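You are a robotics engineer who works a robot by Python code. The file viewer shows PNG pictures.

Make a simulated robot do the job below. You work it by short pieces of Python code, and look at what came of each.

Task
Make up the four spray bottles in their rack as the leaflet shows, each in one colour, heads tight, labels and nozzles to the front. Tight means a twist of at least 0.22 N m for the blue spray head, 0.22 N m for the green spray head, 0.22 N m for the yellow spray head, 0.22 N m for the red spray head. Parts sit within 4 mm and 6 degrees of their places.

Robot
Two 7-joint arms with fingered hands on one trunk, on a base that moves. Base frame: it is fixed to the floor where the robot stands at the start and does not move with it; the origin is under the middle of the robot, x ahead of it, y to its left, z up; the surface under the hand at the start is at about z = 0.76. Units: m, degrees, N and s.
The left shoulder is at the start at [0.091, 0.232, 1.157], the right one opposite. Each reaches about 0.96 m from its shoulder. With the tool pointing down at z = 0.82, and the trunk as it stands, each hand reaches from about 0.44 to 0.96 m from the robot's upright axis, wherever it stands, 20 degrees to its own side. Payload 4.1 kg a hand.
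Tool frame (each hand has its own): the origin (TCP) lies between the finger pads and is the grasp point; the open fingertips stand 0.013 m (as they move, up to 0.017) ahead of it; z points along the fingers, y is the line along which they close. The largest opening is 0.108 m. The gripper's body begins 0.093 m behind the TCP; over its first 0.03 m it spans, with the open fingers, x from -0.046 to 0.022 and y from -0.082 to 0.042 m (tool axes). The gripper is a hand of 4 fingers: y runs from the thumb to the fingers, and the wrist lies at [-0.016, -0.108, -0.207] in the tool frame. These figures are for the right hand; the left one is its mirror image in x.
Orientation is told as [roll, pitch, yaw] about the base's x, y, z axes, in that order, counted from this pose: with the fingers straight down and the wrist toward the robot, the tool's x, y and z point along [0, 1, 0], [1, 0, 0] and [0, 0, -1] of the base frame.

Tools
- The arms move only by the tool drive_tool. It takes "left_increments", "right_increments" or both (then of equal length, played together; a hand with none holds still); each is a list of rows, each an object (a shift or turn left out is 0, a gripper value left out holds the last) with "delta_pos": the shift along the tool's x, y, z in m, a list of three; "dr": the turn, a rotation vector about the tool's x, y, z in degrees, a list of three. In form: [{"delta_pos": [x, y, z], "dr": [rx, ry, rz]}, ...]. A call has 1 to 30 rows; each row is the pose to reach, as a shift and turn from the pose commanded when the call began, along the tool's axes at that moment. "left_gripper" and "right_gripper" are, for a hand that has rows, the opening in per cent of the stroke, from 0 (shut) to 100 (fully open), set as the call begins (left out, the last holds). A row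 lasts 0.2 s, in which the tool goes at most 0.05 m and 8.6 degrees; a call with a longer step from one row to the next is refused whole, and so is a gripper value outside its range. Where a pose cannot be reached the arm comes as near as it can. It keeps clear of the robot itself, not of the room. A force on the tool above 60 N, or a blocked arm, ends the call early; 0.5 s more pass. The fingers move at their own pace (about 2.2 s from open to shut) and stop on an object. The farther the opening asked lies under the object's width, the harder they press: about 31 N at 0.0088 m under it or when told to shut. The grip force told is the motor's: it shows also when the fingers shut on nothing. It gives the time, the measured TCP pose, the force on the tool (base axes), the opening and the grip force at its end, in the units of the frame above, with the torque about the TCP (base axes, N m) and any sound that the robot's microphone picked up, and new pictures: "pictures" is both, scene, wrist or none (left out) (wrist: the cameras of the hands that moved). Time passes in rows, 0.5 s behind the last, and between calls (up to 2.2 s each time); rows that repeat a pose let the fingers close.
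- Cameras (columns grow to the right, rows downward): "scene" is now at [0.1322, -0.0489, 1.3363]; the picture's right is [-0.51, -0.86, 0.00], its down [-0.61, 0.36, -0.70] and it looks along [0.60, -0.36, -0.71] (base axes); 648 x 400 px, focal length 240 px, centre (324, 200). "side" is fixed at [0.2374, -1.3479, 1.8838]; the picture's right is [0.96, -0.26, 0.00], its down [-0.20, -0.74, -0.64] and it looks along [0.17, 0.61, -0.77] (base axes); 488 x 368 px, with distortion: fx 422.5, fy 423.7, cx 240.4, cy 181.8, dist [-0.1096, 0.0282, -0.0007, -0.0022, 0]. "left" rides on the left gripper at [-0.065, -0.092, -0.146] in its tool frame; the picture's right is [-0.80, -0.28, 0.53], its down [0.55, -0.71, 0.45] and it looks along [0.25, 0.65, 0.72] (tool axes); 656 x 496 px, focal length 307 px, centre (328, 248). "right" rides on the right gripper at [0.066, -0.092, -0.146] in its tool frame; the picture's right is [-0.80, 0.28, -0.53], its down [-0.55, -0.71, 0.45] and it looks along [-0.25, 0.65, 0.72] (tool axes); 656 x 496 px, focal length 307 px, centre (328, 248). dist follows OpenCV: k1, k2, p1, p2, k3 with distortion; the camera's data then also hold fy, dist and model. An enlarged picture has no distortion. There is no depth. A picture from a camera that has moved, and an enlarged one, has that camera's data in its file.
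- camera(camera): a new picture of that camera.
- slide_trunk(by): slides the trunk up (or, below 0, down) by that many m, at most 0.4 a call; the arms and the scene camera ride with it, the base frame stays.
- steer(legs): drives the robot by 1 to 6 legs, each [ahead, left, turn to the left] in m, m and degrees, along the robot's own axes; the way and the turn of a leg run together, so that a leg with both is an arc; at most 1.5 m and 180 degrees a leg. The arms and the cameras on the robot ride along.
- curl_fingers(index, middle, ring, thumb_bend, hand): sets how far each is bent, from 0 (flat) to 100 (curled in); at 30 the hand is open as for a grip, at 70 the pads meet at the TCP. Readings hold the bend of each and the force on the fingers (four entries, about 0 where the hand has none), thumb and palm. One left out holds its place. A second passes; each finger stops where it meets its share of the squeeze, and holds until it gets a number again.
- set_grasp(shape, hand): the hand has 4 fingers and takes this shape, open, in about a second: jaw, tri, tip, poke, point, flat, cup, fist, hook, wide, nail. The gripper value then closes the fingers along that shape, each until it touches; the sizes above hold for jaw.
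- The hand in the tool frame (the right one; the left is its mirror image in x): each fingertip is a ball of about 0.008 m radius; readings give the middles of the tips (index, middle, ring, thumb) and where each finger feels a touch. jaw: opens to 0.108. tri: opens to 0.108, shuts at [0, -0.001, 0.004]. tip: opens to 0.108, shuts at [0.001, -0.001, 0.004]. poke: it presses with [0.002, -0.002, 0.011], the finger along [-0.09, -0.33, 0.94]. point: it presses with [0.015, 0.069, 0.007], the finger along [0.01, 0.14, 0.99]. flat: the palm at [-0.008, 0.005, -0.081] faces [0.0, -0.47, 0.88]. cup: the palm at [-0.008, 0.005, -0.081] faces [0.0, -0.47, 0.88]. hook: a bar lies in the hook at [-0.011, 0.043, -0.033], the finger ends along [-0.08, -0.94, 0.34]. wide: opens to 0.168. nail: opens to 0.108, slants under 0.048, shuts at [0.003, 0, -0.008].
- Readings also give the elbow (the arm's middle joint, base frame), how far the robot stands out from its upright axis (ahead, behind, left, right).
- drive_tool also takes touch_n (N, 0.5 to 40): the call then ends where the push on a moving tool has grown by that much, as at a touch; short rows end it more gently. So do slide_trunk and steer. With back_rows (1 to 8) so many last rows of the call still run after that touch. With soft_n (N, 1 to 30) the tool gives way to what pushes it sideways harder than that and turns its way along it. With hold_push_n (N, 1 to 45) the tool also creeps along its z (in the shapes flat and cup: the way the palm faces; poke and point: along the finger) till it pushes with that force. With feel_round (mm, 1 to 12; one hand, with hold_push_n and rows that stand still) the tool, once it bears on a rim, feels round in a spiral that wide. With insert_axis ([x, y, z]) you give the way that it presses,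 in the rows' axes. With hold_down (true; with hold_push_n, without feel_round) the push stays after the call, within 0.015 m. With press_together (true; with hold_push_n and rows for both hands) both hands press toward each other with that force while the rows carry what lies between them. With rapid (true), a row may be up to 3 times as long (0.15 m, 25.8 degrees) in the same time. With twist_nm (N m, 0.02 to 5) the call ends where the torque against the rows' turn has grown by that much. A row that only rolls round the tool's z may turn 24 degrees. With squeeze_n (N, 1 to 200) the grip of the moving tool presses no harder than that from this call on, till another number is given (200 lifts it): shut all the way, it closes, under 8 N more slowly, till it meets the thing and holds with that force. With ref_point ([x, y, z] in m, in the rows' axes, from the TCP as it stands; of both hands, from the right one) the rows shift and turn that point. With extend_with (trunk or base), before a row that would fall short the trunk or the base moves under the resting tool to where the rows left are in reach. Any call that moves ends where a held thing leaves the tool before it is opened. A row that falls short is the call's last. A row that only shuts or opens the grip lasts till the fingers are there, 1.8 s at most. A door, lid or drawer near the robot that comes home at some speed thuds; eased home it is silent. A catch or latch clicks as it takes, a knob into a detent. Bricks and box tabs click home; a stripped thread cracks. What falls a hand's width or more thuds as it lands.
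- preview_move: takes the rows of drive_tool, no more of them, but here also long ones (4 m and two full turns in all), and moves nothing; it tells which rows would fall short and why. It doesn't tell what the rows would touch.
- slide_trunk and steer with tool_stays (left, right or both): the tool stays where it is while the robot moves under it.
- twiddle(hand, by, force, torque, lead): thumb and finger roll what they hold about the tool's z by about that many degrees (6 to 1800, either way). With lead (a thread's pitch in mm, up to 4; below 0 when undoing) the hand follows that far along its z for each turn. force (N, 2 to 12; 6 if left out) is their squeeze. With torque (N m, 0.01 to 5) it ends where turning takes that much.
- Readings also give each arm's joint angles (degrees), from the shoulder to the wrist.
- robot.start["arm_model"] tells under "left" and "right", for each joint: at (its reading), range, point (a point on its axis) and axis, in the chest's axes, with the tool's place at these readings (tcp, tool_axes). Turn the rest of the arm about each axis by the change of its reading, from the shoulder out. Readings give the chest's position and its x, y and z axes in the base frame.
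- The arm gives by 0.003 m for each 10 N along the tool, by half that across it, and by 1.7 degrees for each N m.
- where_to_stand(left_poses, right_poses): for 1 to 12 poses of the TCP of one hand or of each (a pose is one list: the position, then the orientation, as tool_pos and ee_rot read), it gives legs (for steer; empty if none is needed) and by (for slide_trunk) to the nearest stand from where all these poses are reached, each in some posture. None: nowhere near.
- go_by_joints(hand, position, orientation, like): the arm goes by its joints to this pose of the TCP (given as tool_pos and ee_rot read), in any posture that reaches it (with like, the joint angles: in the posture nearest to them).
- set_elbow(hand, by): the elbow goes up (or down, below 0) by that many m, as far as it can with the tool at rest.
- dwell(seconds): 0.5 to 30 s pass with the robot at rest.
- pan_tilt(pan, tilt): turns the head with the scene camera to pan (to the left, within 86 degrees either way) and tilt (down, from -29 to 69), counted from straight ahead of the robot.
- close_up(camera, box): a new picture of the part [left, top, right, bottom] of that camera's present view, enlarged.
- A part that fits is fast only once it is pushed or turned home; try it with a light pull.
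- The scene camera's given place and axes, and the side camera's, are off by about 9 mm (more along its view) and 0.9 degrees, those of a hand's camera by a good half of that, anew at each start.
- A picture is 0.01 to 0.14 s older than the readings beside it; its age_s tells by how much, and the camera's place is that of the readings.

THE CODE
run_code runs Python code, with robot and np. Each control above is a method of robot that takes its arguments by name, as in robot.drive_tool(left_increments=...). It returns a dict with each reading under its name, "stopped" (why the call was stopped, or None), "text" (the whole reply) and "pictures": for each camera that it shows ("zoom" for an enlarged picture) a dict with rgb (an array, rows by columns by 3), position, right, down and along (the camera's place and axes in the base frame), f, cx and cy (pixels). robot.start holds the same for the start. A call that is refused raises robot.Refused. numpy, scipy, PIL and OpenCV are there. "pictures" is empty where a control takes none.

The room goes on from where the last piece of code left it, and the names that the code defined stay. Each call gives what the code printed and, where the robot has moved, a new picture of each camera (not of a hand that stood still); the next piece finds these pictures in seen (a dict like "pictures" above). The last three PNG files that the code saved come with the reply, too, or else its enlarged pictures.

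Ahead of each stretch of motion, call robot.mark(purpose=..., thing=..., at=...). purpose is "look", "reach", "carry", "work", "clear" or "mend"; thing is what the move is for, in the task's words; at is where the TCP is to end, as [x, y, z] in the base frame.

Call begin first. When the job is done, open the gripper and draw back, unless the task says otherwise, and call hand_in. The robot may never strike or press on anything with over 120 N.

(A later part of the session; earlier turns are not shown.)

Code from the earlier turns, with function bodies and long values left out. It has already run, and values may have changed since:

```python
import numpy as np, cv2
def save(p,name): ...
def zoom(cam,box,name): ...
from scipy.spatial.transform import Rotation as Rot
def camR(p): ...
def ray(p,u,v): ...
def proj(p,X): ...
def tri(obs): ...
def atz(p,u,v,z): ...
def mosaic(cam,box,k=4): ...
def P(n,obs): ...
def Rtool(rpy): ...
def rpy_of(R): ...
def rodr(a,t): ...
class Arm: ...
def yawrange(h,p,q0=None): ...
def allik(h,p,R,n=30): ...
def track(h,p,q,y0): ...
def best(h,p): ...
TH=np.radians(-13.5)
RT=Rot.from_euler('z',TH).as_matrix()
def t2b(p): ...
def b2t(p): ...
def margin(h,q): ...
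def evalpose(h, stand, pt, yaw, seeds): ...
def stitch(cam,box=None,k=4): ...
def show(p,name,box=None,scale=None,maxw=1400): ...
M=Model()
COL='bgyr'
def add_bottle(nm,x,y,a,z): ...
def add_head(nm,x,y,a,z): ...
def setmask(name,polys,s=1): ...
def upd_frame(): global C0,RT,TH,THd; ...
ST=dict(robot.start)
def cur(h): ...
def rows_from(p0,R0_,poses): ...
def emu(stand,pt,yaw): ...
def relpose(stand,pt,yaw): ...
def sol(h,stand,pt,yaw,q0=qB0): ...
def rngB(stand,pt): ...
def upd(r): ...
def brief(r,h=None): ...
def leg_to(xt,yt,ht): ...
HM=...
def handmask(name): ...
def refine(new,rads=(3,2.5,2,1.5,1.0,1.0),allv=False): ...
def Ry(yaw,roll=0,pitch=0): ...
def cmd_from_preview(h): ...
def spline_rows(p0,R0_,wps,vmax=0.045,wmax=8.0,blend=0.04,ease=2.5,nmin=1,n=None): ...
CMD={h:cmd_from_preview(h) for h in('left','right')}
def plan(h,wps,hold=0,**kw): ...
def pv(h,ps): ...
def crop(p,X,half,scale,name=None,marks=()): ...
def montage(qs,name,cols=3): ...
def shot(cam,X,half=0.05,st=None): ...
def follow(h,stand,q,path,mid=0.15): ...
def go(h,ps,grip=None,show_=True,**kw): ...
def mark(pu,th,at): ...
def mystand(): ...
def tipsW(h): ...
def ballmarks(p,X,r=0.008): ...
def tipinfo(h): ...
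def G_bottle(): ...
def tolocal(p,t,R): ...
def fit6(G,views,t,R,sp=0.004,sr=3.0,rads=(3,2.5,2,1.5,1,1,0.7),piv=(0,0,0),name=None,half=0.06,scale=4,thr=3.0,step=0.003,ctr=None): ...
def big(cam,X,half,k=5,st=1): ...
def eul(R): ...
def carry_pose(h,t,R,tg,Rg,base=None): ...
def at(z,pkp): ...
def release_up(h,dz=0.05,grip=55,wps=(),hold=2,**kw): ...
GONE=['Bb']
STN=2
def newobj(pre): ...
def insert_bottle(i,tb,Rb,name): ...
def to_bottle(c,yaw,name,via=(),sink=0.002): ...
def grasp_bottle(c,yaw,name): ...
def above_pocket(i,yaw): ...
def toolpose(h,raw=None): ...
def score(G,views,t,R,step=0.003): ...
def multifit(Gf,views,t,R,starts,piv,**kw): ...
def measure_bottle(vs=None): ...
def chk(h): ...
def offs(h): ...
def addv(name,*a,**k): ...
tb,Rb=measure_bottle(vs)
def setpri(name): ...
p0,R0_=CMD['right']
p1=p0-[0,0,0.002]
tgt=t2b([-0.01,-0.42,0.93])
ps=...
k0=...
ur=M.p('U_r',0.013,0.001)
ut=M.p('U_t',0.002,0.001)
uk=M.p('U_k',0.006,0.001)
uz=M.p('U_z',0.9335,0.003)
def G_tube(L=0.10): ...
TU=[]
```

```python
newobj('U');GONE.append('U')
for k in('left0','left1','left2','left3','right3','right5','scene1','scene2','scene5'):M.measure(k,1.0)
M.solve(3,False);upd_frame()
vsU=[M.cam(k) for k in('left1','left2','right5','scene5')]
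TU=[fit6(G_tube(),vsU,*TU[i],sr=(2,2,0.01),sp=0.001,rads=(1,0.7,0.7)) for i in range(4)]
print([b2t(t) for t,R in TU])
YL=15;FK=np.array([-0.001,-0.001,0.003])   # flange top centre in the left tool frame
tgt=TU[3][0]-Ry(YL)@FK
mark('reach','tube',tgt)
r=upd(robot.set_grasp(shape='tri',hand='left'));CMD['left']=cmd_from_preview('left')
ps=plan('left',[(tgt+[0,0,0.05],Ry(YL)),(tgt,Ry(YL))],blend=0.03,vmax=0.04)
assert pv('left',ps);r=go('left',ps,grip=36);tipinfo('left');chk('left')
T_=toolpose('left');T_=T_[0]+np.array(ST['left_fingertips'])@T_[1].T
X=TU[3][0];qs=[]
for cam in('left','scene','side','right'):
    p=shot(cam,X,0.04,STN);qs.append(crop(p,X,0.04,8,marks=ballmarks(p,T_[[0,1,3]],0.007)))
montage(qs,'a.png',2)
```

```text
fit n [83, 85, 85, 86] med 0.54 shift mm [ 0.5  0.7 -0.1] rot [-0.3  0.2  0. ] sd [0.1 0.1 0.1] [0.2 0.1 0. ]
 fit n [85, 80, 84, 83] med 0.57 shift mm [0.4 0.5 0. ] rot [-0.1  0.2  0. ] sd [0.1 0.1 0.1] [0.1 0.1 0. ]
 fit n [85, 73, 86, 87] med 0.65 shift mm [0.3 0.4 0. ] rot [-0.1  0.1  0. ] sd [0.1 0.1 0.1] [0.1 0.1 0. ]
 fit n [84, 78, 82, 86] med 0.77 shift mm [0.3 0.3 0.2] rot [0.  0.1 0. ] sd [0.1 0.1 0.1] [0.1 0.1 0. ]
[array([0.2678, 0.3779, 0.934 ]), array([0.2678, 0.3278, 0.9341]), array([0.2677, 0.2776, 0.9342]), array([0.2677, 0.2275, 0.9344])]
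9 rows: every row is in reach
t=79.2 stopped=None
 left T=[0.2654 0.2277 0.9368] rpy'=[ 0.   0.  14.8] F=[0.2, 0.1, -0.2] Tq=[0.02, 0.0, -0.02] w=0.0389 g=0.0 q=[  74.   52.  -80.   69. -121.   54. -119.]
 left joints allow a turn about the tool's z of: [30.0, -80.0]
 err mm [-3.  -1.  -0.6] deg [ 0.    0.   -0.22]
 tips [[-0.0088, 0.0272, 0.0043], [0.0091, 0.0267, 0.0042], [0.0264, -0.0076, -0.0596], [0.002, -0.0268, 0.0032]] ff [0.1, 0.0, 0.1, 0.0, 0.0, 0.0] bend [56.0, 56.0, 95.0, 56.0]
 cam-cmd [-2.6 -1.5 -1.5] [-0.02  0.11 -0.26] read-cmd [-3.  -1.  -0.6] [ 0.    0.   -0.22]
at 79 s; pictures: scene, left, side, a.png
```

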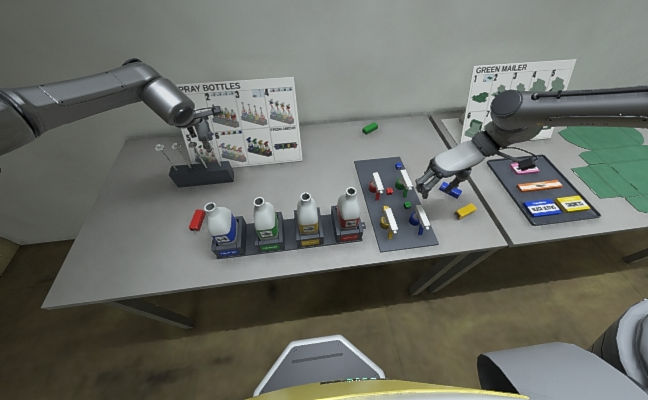

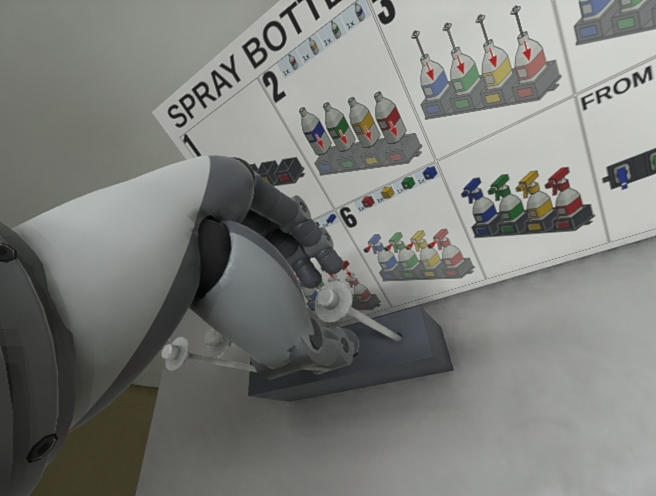

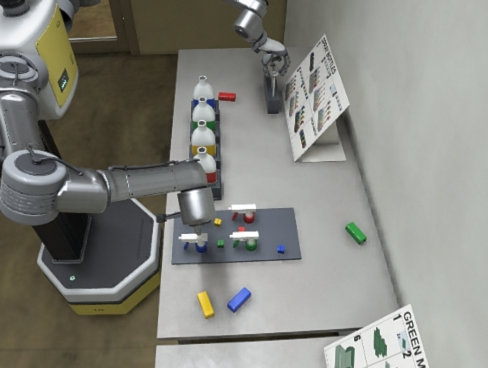

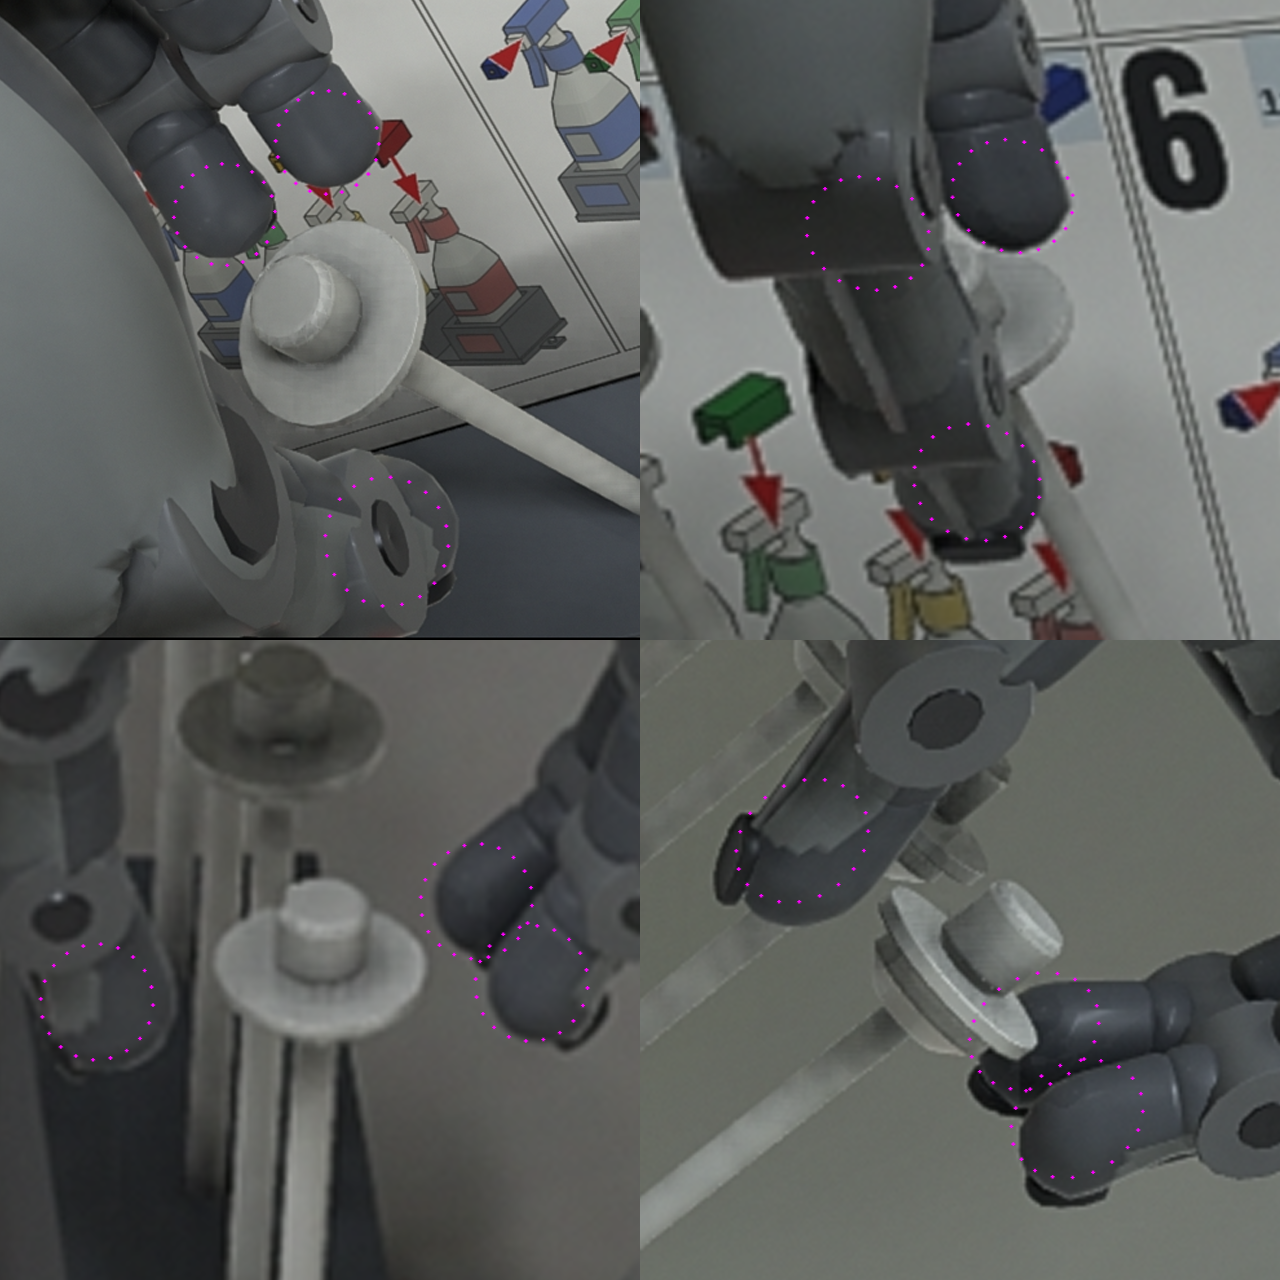

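```python
p0,R0_=CMD['left'];p1=p0+RT@[0.002,0.001,0.001]
r=go('left',[(p1,R0_)]*8,grip=0,squeeze_n=8);tipinfo('left');chk('left')
X=TU[3][0];qs=[]
for cam in('left','side','right'):
    p=shot(cam,X,0.04,STN);qs.append(crop(p,X,0.04,7))
montage(qs,'a.png',3)
```

```text
t=81.3 stopped=None
 left T=[0.2669 0.2296 0.9387] rpy'=[ 0.   0.  14.8] F=[-0.2, 0.6, 0.4] Tq=[0.02, 0.0, 0.02] w=0.0182 g=6.7 q=[  74.   52.  -80.   69. -120.   54. -119.]
 left_mean force: [0.06, -0.04, -0.12]
 left_touch: [[-0.0069, 0.0124, 0.0042], [0.0051, 0.0099, 0.0039], None, [0.0001, -0.0114, 0.0033]]
 right_mean force: [0.03, -0.1, 0.01]
 left joints allow a turn about the tool's z of: [30.0, -80.0]
 err mm [-3.5 -0.1  0.3] deg [ 0.    0.   -0.22]
 tips [[-0.0102, 0.0167, 0.0044], [0.0101, 0.0139, 0.0044], [0.0269, -0.0076, -0.0677], [0.0015, -0.018, 0.0028]] ff [3.6, 2.1, 0.1, 0.0, 5.4, 0.0] bend [62.0, 66.0, 100.0, 62.0]
 cam-cmd [-1.2 -0.  -1.7] [-0.1   0.13 -0.31] read-cmd [-3.5 -0.1  0.3] [ 0.    0.   -0.22]
at 81 s; pictures: scene, left, side, a.png
```

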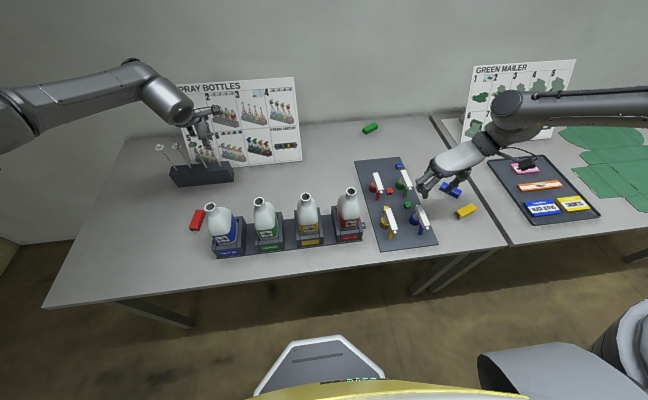

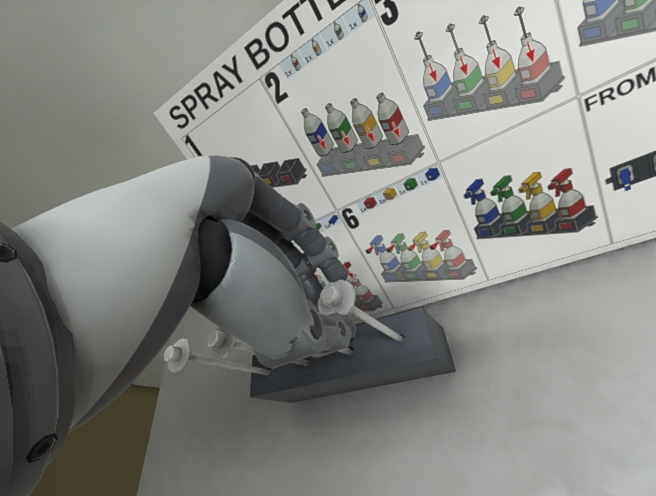

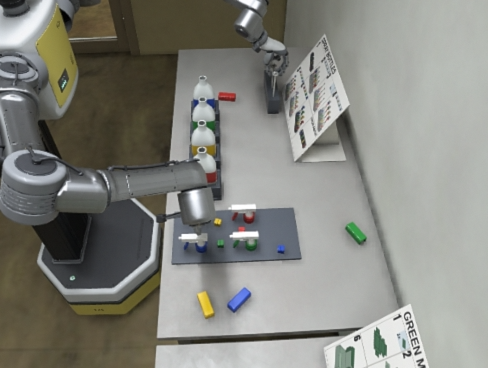

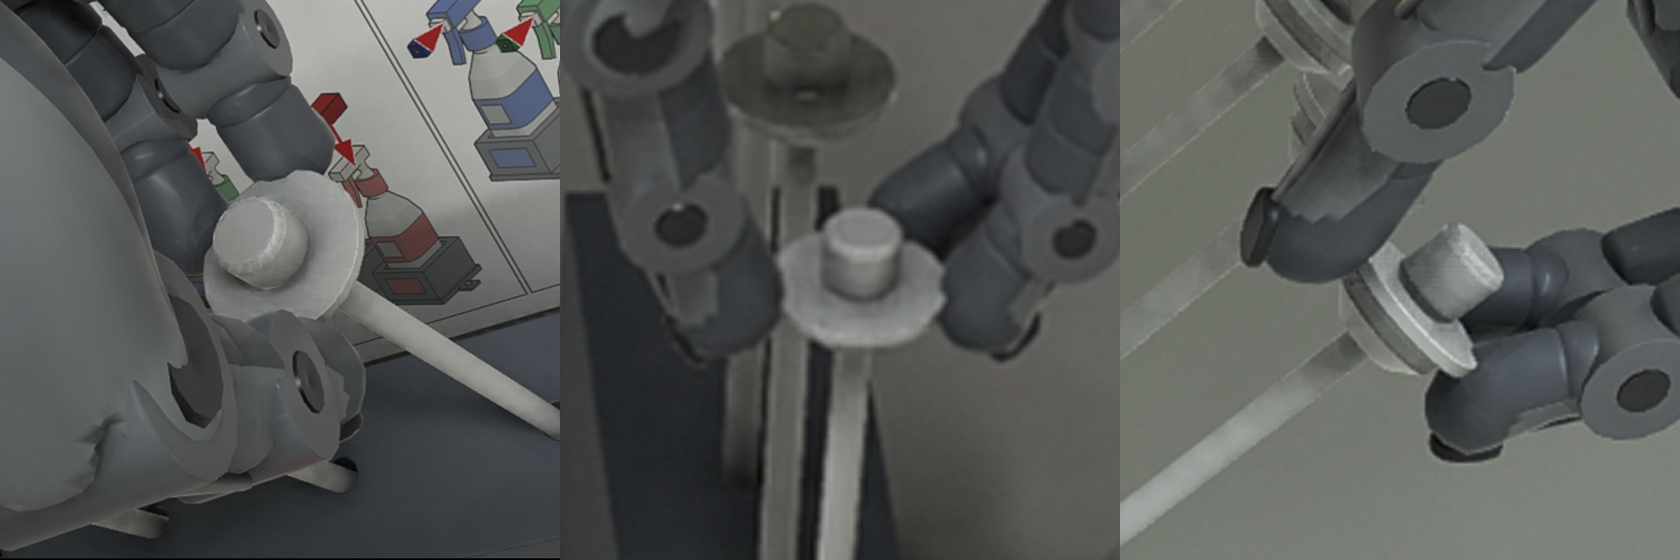

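```python
def carry_tube(c,yaw=YL):
    p0,R0_=CMD['left'];m=M.X('P'+c);tgt=np.array([m[0],m[1],1.146])+RT@[0.001,0.001,0]
    d=tgt-p0;d[2]=0;d/=np.linalg.norm(d)
    ps=plan('left',[(p0+[0,0,0.13],R0_),(np.array([p0[0],p0[1],1.155])+d*0.08,R0_),(tgt,Ry(yaw))],blend=[0.04,0.05,0])
    assert pv('left',ps);mark('carry','tube',tgt);r=go('left',ps);tipinfo('left');chk('left')
carry_tube('r')
pT,RTo=toolpose('left');t=pT+RTo@[-0.001,0.0005,0.003]
qs=[]
for cam in('scene','side','right','left'):
    p=big(cam,t-[0,0,0.1],0.11,5 if cam in('scene','side') else 3,STN);qs.append(crop(p,t-[0,0,0.1],0.12,3,marks=[[t-[0,0,z] for z in np.arange(0,0.2,0.01)]]))
montage(qs,'a.png',2)
```

```text
17 rows: every row is in reach
t=85.2 stopped=None
 left T=[ 0.0026 -0.1807  1.1459] rpy'=[ 0.1  0.  14.9] F=[-0.9, -0.5, 1.4] Tq=[0.01, 0.0, -0.02] w=0.0177 g=7.6 q=[ 107.   19.  -75.   92. -109.  100.  -72.]
 left_touch: [[-0.0076, 0.0128, 0.0042], [0.0052, 0.0087, 0.0048], None, [-0.0004, -0.0123, 0.0028]]
 left joints allow a turn about the tool's z of: [80.0, -320.0]
 err mm [ 0.9 -1.2 -0.1] deg [ 0.1   0.03 -0.12]
 tips [[-0.0097, 0.0174, 0.0037], [0.0099, 0.013, 0.0041], [0.027, -0.004, -0.071], [0.0012, -0.018, 0.0025]] ff [4.4, 2.1, 0.0, 0.1, 6.0, 0.0] bend [63.0, 66.0, 100.0, 62.0]
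 cam-cmd [ 0.6 -2.  -1.1] [ 0.03  0.14 -0.25] read-cmd [ 0.9 -1.2 -0.1] [ 0.1   0.03 -0.12]
at 85 s; pictures: scene, left, side, a.png
```

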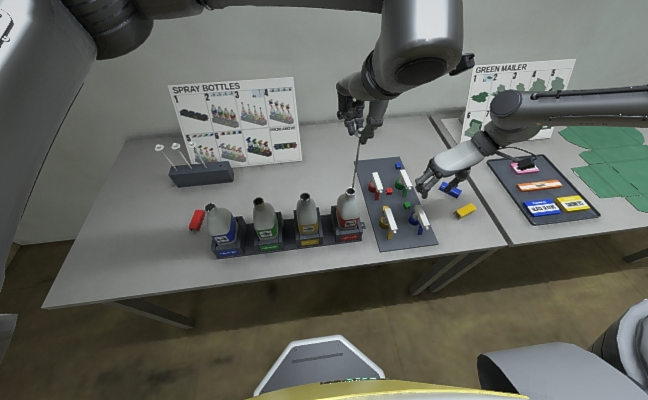

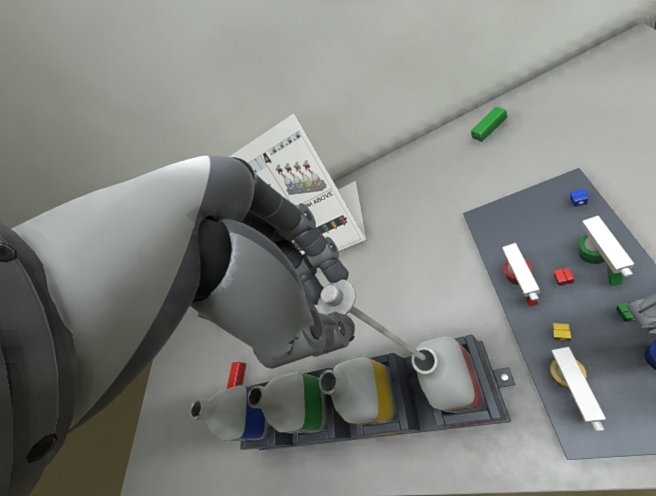

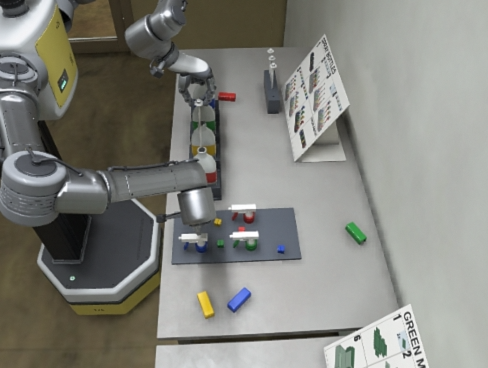

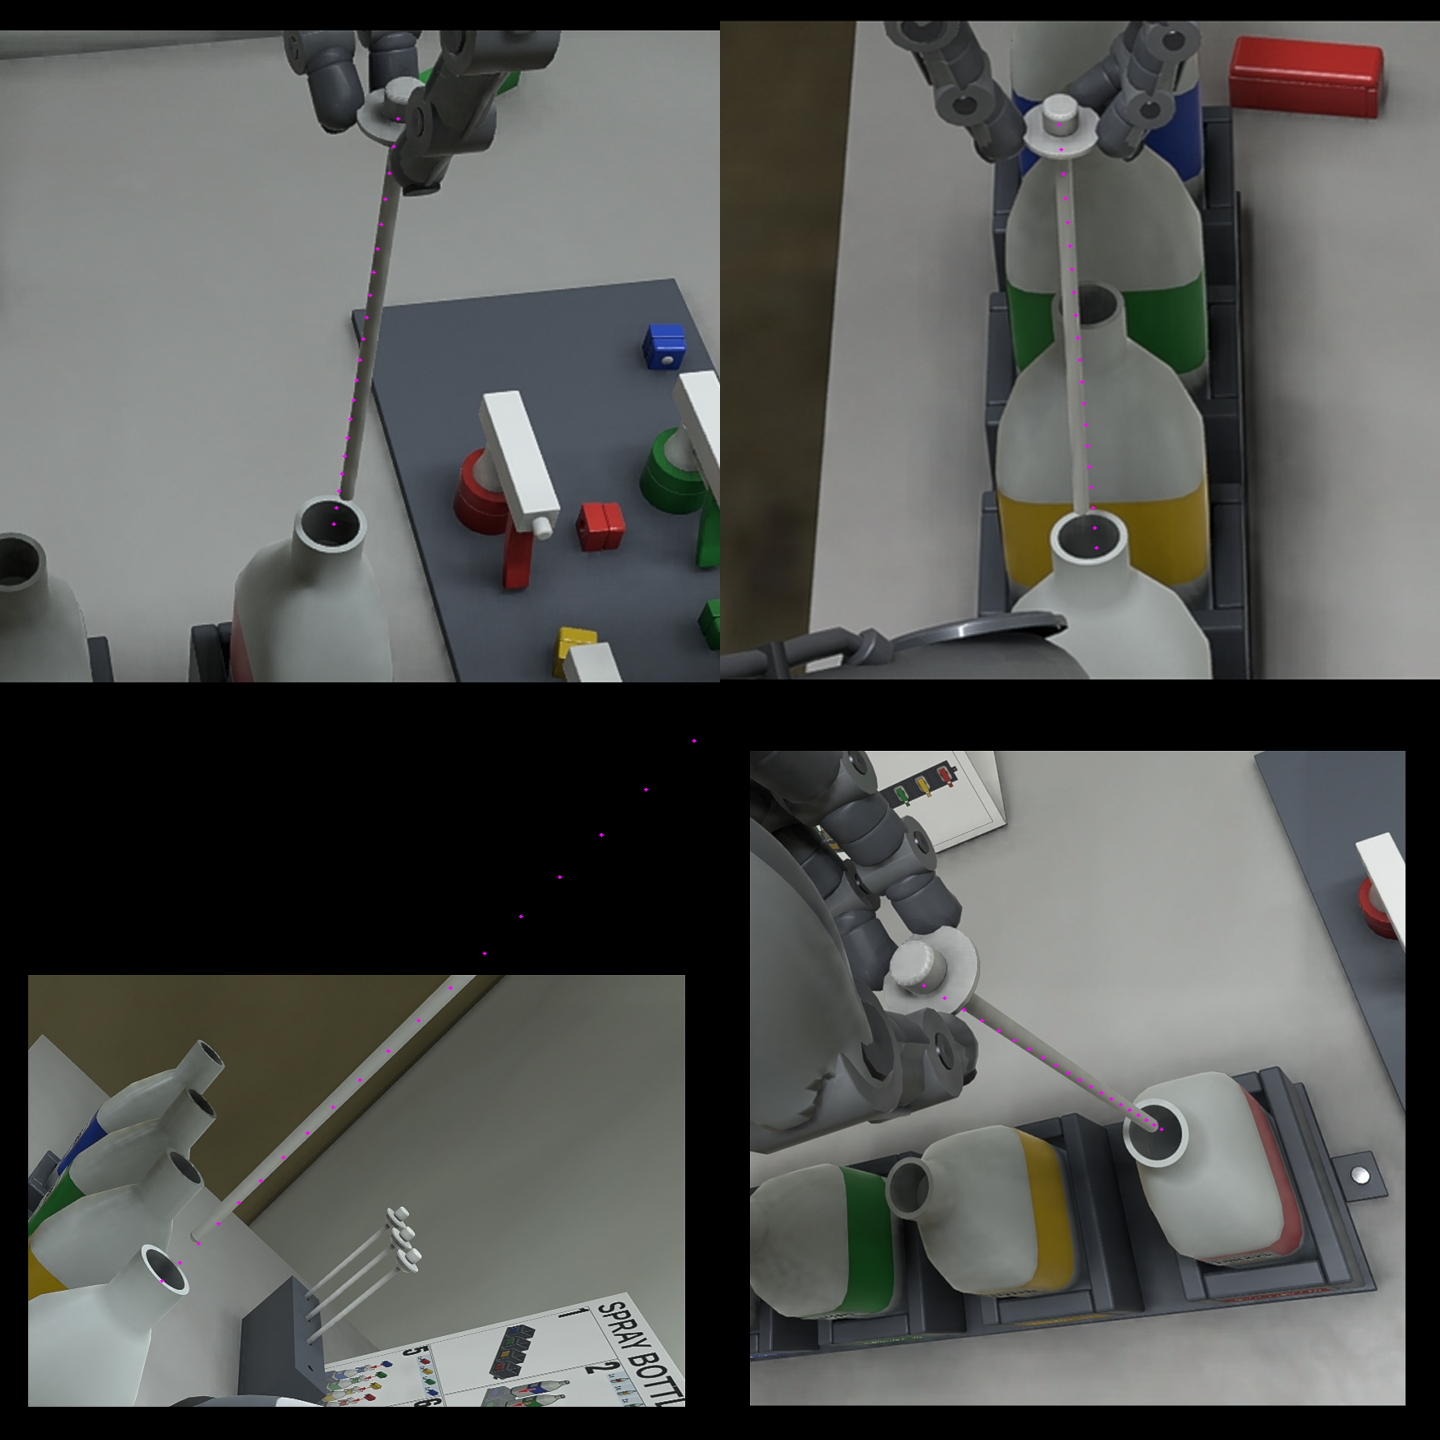

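```python
HM['left']=[(0,225),(215,152),(245,155),(332,218),(358,280),(360,345),(270,372),(190,330),(60,440),(0,496)]
addv('left4','left',[170,160,656,470],3,polys=[[(345,300),(360,295),(432,352),(425,368)],[(600,290),(656,290),(656,345),(600,345)]])
refine(['left4']);upd_frame();M.rep('zT','R_','left_','left4')
def measure_tube(extra=(),L=0.165,cams=('scene','side')):
    pT,RTo=toolpose('left');t=pT+RTo@[-0.001,0.001,0.003]
    vs=list(extra)+[big(cam,t-[0,0,L/2],L/2+0.02,6,STN) for cam in cams]
    t,R=multifit(lambda:G_tube(L),vs,t,RT,[(0,0,0,a,b,0) for a in(-1.5,0,1.5) for b in(-1.5,0,1.5)],piv=(0,0,0),sr=(3,3,0.01),sp=0.003,rads=(2.5,2,1.5,1,1),name='a.png',half=0.1,scale=3,ctr=(0,0,-L/2))
    print('flange',b2t(t),eul(R),'in tool',RTo.T@(t-pT));return t,R
tt,Rt=measure_tube([M.cam('left4')])
```

```text
scene0 n=960 med=0.21px; side0 n=854 med=0.20px; left0 n=127 med=0.30px; right0 n=414 med=0.30px; scene1 n=955 med=0.18px; left1 n=350 med=0.09px; right1 n=383 med=0.15px; left2 n=76 med=0.30px; right2 n=72 med=0.53px; right3 n=184 med=0.27px; scene2 n=916 med=0.17px; right4 n=274 med=0.25px; left3 n=93 med=0.23px; scene3 n=734 med=0.19px; right5 n=149 med=0.21px; scene4 n=886 med=0.17px; right6 n=434 med=0.41px; right7 n=421 med=0.19px; scene5 n=752 med=0.16px; right8 n=280 med=0.38px; left4 n=588 med=0.31px; left0(pt) n=18 med=0.89px; scene0(pt) n=90 med=1.57px; right0(pt) n=50 med=1.03px; side0(pt) n=58 med=0.77px
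zT=760.01(1.20), R_x=411.02(0.59), R_y=-279.66(0.60), R_a=-12.47(0.05), R_pitch=120.23(0.10), R_hl=52.78(0.06), R_hw=40.54(0.05), R_t=10.67(0.07), R_z=819.29(1.25), R_zf=767.50(1.21), R_bev=0.82(0.18), left_t0=-1.95(0.95), left_t1=3.24(0.82), left_t2=-7.37(1.05), left_w0=-0.02(0.06), left_w1=0.09(0.06), left_w2=0.26(0.05), left4_t0=-0.02(0.46), left4_t1=0.66(0.47), left4_t2=-0.45(0.42), left4_w0=0.02(0.05), left4_w1=-0.02(0.05), left4_w2=-0.05(0.05)
 scores [173, 173, 173, 173, 110, 109, 102, 101, 98]
 fit n [79, 68, 85] med 0.50 shift mm [ 0. -0.  0.] rot [ 0.  0. -0.] sd [0.1 0.1 0.2] [0.1 0.1 0. ]
flange [ 0.0038 -0.1839  1.143 ] [-0.13  1.47  0.02] in tool [-0.0027  0.0008  0.0019]
at 85 s; pictures: a.png
```

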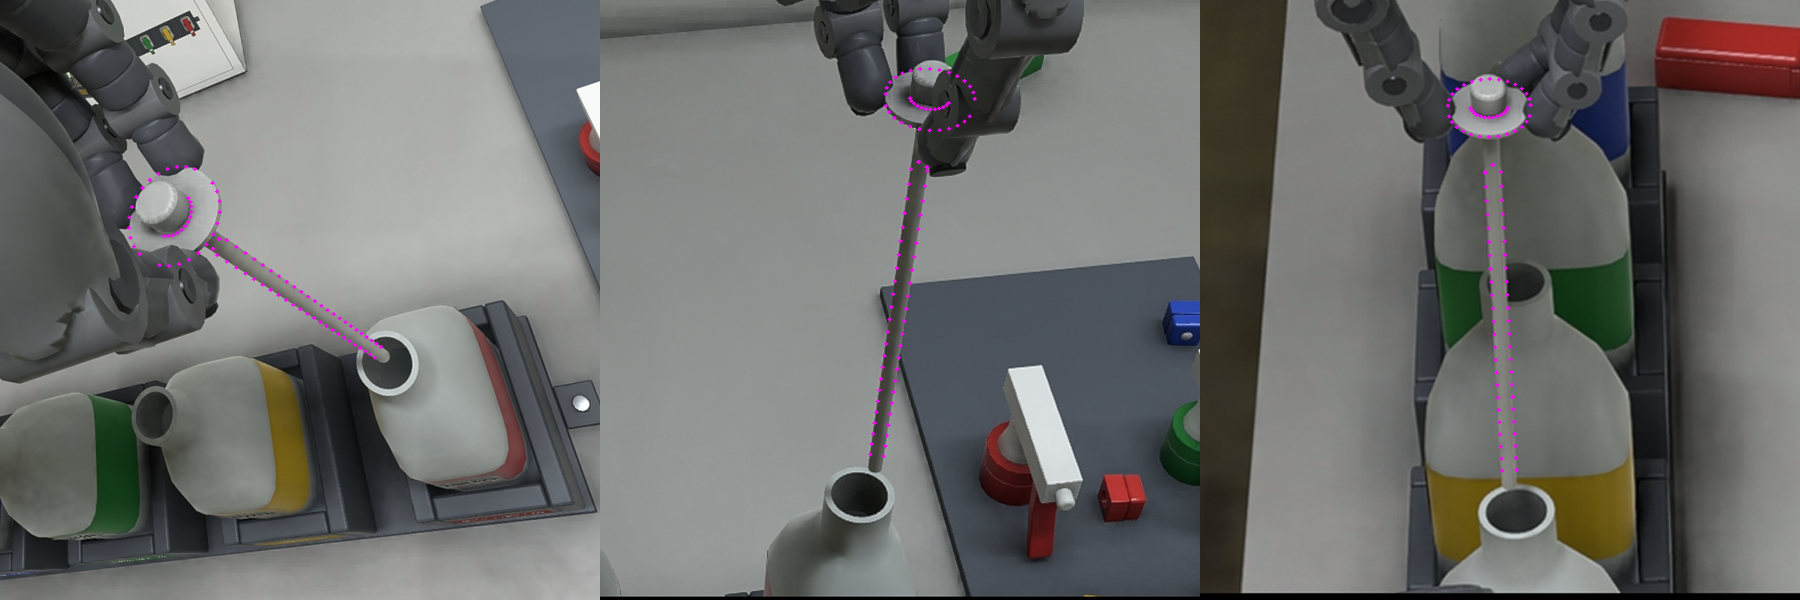

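```python
def upright(R):
    z=R[:,2];ax=np.cross(z,[0,0,1]);return Rot.from_rotvec(ax).as_matrix()@R
def feed_tube(c,tt,Rt,z=0.972):
    m=M.X('P'+c);base=CMD['left'];at=lambda z:carry_pose('left',tt,Rt,[m[0],m[1],z],upright(Rt),base)
    ps=plan('left',[at(tt[2]-0.012),at(z)],vmax=0.03,blend=0.005)
    assert pv('left',ps);mark('carry','tube',at(0.9575)[0]);r=go('left',ps);chk('left')
feed_tube('r',tt,Rt)
def G_flange():
    G=Model();fr=G.frame(0,0,0,0)
    G.circ('o.t',fr,[0,0,0],0.0129,'far');G.circ('o.b',fr,[0,0,-0.0018],0.0129,'near');G.circ('o.k',fr,[0,0,0],0.0058,'near');G.circ('o.kt',fr,[0,0,0.0094],0.0054,'far')
    return G
def measure_flange(t,R,cams=('scene','side','right','left'),name='a.png'):
    vs=[shot(cam,t,0.025,STN) for cam in cams]
    t,R=multifit(G_flange,vs,t,R,[(a,b,0,0,0,0) for a in(-1,1) for b in(-1,1)],piv=(0,0,0),sr=(1.5,1.5,0.01),sp=0.003,rads=(2,1.5,1,1),name=name,half=0.03,scale=8)
    print('flange',b2t(t),eul(R));return t,R
m=M.X('Pr');tt,Rt=measure_flange(np.array([m[0],m[1],0.972]),RT);print(b2t(m))
```

```text
9 rows: every row is in reach
t=87.5 stopped=None
 left T=[-0.0034 -0.1756  0.976 ] rpy'=[ 0.  -1.4 14.9] F=[0.2, -0.6, -0.3] Tq=[-0.01, 0.0, -0.04] w=0.0178 g=7.7 q=[  96.   12.  -88.   93. -122.   92.  -61.]
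 left_touch: [[-0.0073, 0.0124, 0.0038], [0.0047, 0.0091, 0.0037], None, [0.0001, -0.012, 0.0028]]
 left joints allow a turn about the tool's z of: [80.0, -260.0]
 err mm [-1.9  0.3  1. ] deg [ 0.24  0.11 -0.12]
 cam-cmd [-2.2 -0.3 -0.4] [ 0.21  0.31 -0.23] read-cmd [-1.9  0.3  1. ] [ 0.24  0.11 -0.12]
 scores [103, 100, 99, 78]
 fit n [42, 53, 46, 50] med 0.97 shift mm [ 0.1  0.1 -0.1] rot [ 0.3  0.2 -0. ] sd [0.1 0.1 0.1] [0.6 0.7 0. ]
flange [-0.0016 -0.1788  0.9715] [1.66 1.88 0.03]
[ 0.0007 -0.1804  0.9555]
at 87 s; pictures: scene, left, side, a.png
```

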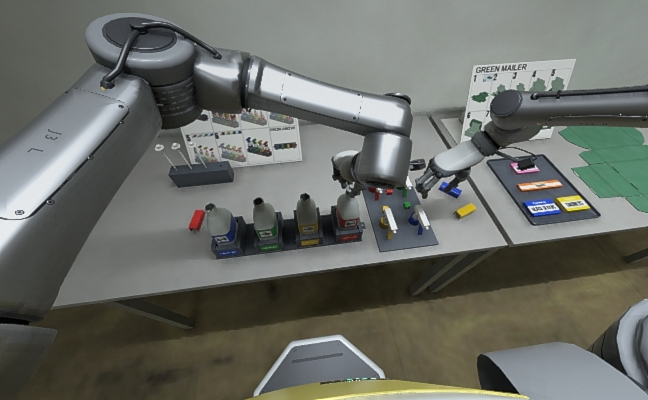

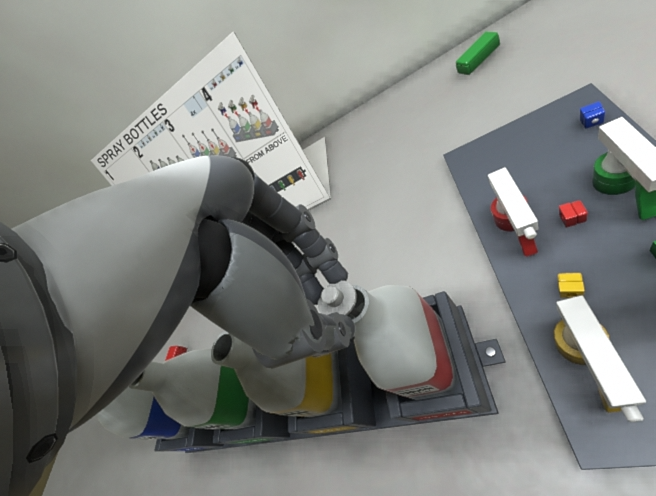

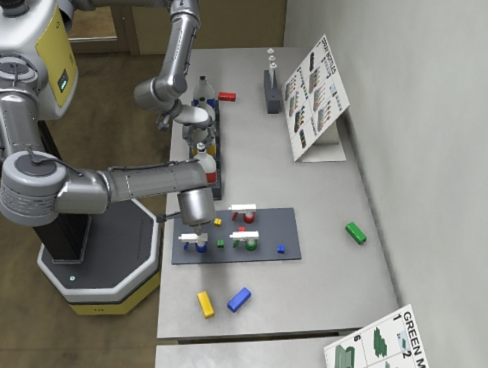

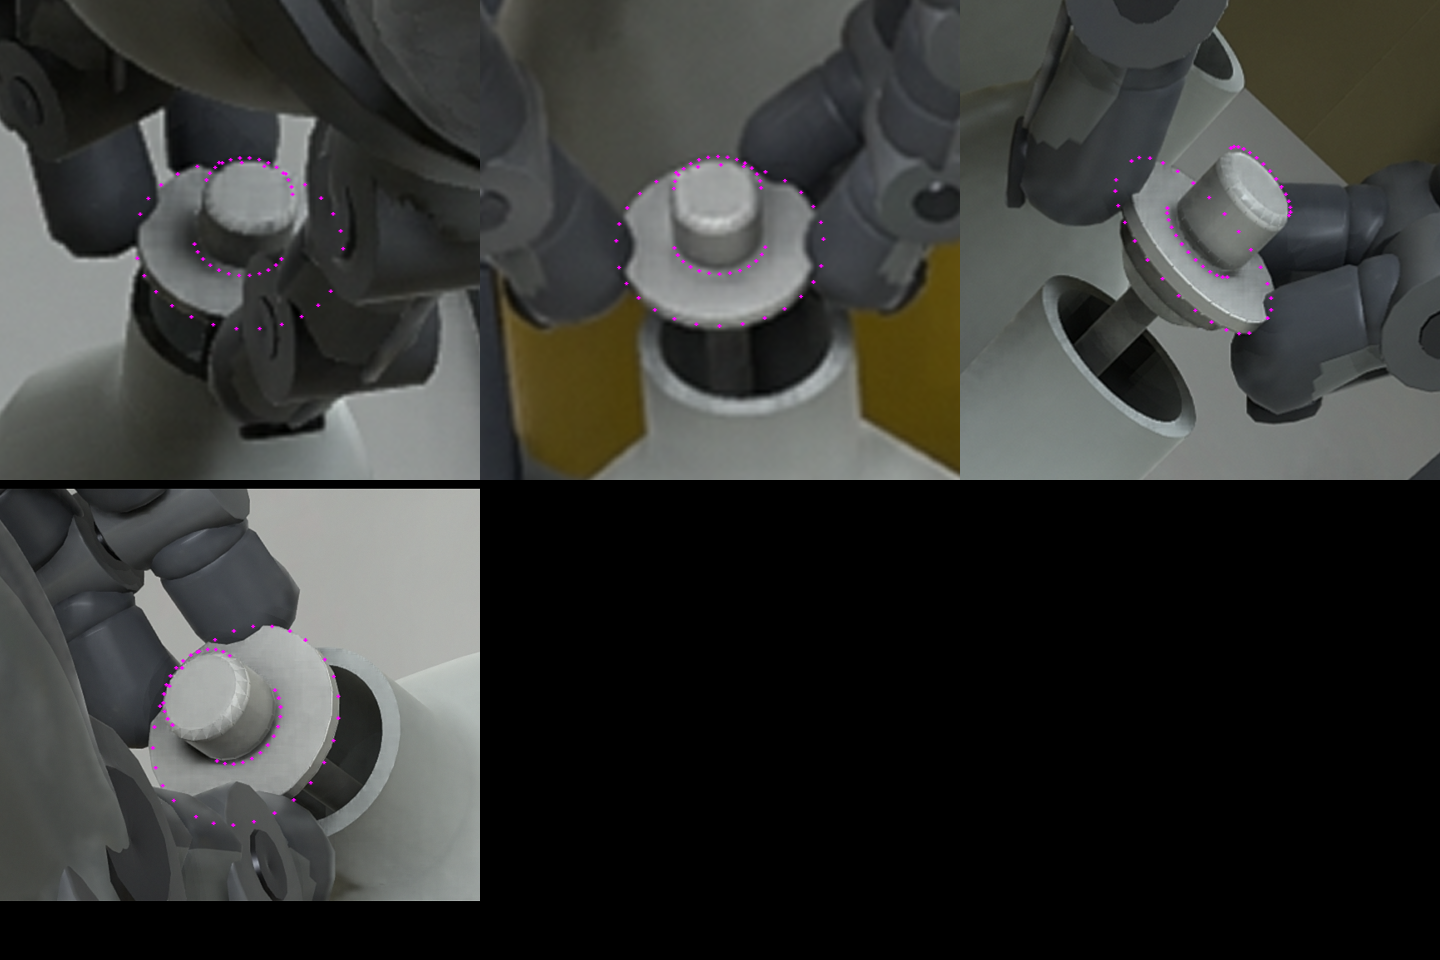

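```python
def seat_tube(c,tt,touch=3):
    m=M.X('P'+c);p0,R0_=CMD['left'];d=m-tt;d[2]=0;z0=toolpose('left')[0][2]
    ps=[(p0+d+[0,0,z-tt[2]],R0_) for z in(tt[2]-0.002,0.9665,0.963,0.960,0.9575,0.955)]
    mark('carry','tube',ps[-2][0]);r=go('left',ps,touch_n=touch,show_=False);brief(r,'left');tipinfo('left')
    return np.array([m[0],m[1],tt[2]+toolpose('left')[0][2]-z0])
t_=seat_tube('r',tt);print(b2t(t_));tt,Rt=measure_flange(t_,RT)
```

```text
t=89.1 stopped=stopped in row 6 (left hand): the force on the tool changed by as much as was asked; the commanded pose now lies on the row's line, as far along as the tool got
 left T=[ 0.0003 -0.1775  0.9658] rpy'=[ 0.  -1.3 14.9] F=[-1.1, -0.3, 1.8] Tq=[0.01, 0.0, 0.04] w=0.0185 g=7.9 q=[  95.   11.  -88.   92. -123.   91.  -61.]
 left_touch: [[-0.0066, 0.0115, 0.0045], [0.0049, 0.0092, 0.0047], None, [0.0003, -0.0127, 0.0031]]
 left joints allow a turn about the tool's z of: [80.0, -260.0]
 stopped in row 6 (left hand): the force on the tool changed by as much as was asked; the commanded pose now lies on the row's line, as far along as the tool got
 tips [[-0.0085, 0.0163, 0.0049], [0.0099, 0.013, 0.0041], [0.027, -0.004, -0.071], [0.0013, -0.0186, 0.0026]] ff [4.8, 1.9, 0.0, 0.0, 6.4, 0.0] bend [64.0, 67.0, 100.0, 62.0]
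[ 0.0007 -0.1804  0.9614]
 scores [87, 78, 78, 69]
 fit n [35, 50, 43, 47] med 1.26 shift mm [-0.1 -0.  -0. ] rot [0.2 0.5 0. ] sd [0.1 0.1 0.1] [0.6 0.7 0. ]
flange [ 0.002  -0.1793  0.9599] [1.51 1.52 0.02]
at 89 s; pictures: scene, left, side, a.png
```

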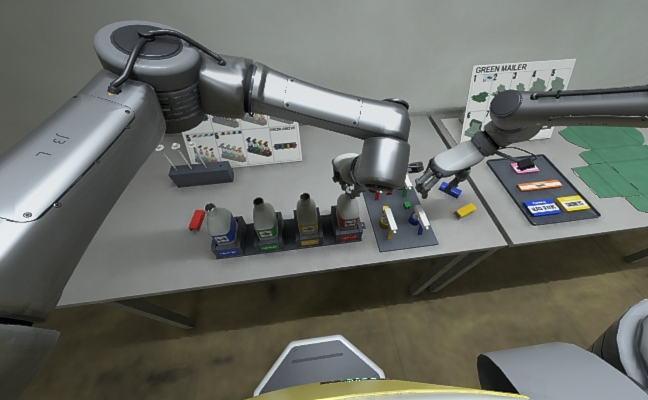

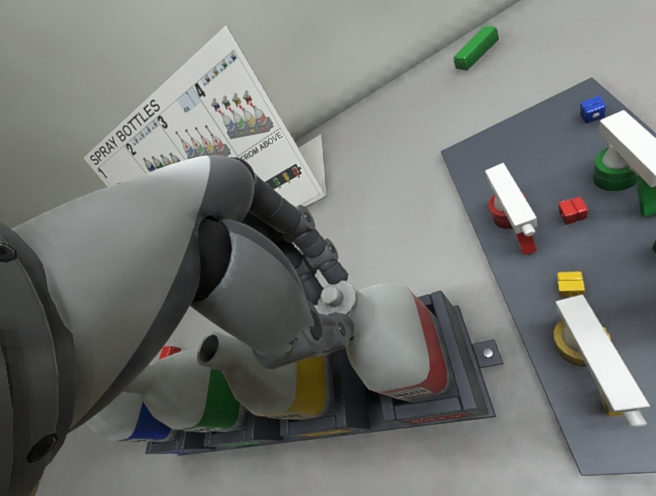

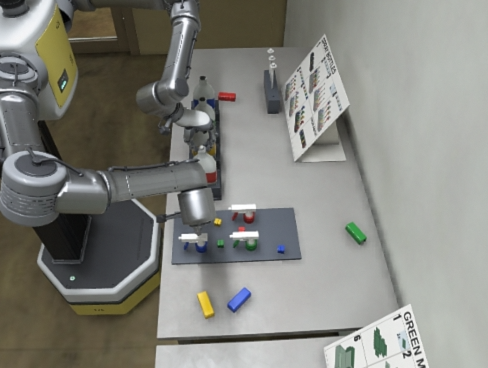

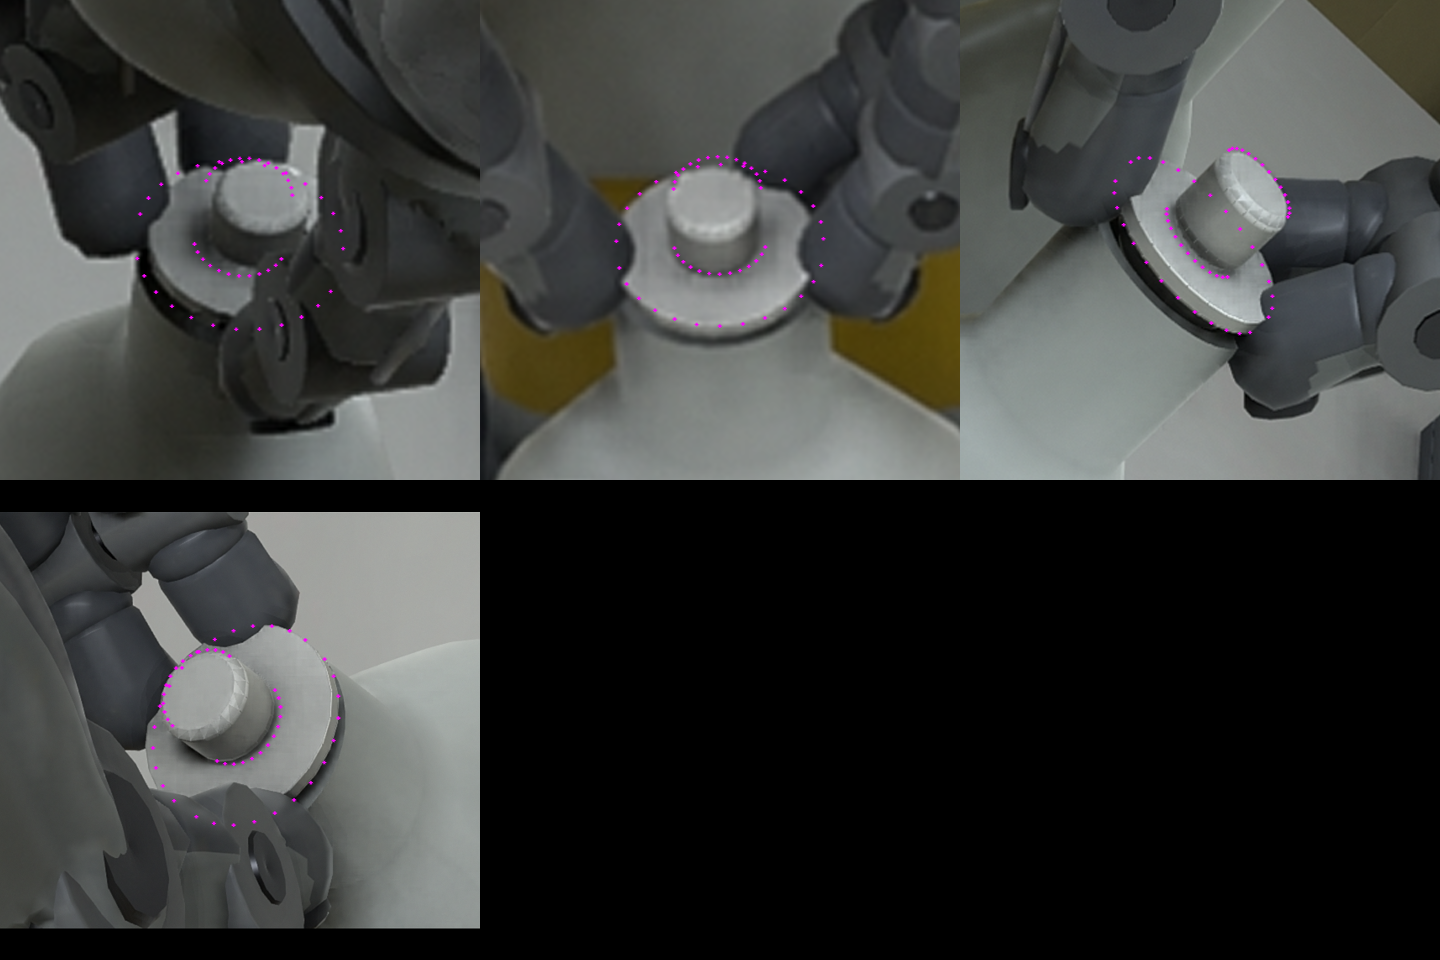

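```python
p0,R0_=CMD['left'];mark('clear','tube',p0)
r=go('left',[(p0,R0_)]*2,grip=36);tipinfo('left')
m=M.X('Pr');tt,Rt=measure_flange(m+[0,0,0.002],RT,cams=('scene','side','right'))
```

```text
t=90.7 stopped=None
 left T=[ 0.0003 -0.1775  0.9654] rpy'=[ 0.  -1.4 14.9] F=[-0.2, -1.1, -0.2] Tq=[0.0, -0.01, 0.01] w=0.0392 g=0.1 q=[  95.   11.  -88.   92. -123.   91.  -61.]
 left_mean force: [-0.2, -0.05, 0.58]
 right_mean force: [0.2, -0.06, -0.08]
 left joints allow a turn about the tool's z of: [80.0, -260.0]
 err mm [-0.5 -0.   0.4] deg [ 0.24  0.14 -0.12]
 tips [[-0.009, 0.027, 0.0053], [0.0098, 0.0276, 0.0046], [0.0267, -0.0065, -0.061], [0.0021, -0.0277, 0.0034]] ff [0.0, 0.1, 0.1, 0.1, 0.1, 0.0] bend [56.0, 56.0, 95.0, 55.0]
 scores [89, 89, 88, 87]
 fit n [47, 55, 44] med 0.80 shift mm [ 0.   0.  -0.1] rot [ 0.8 -0.  -0. ] sd [0.1 0.1 0.1] [0.6 0.7 0. ]
flange [ 0.0014 -0.181   0.9578] [0.11 0.65 0.01]
at 91 s; pictures: scene, left, side, a.png
```

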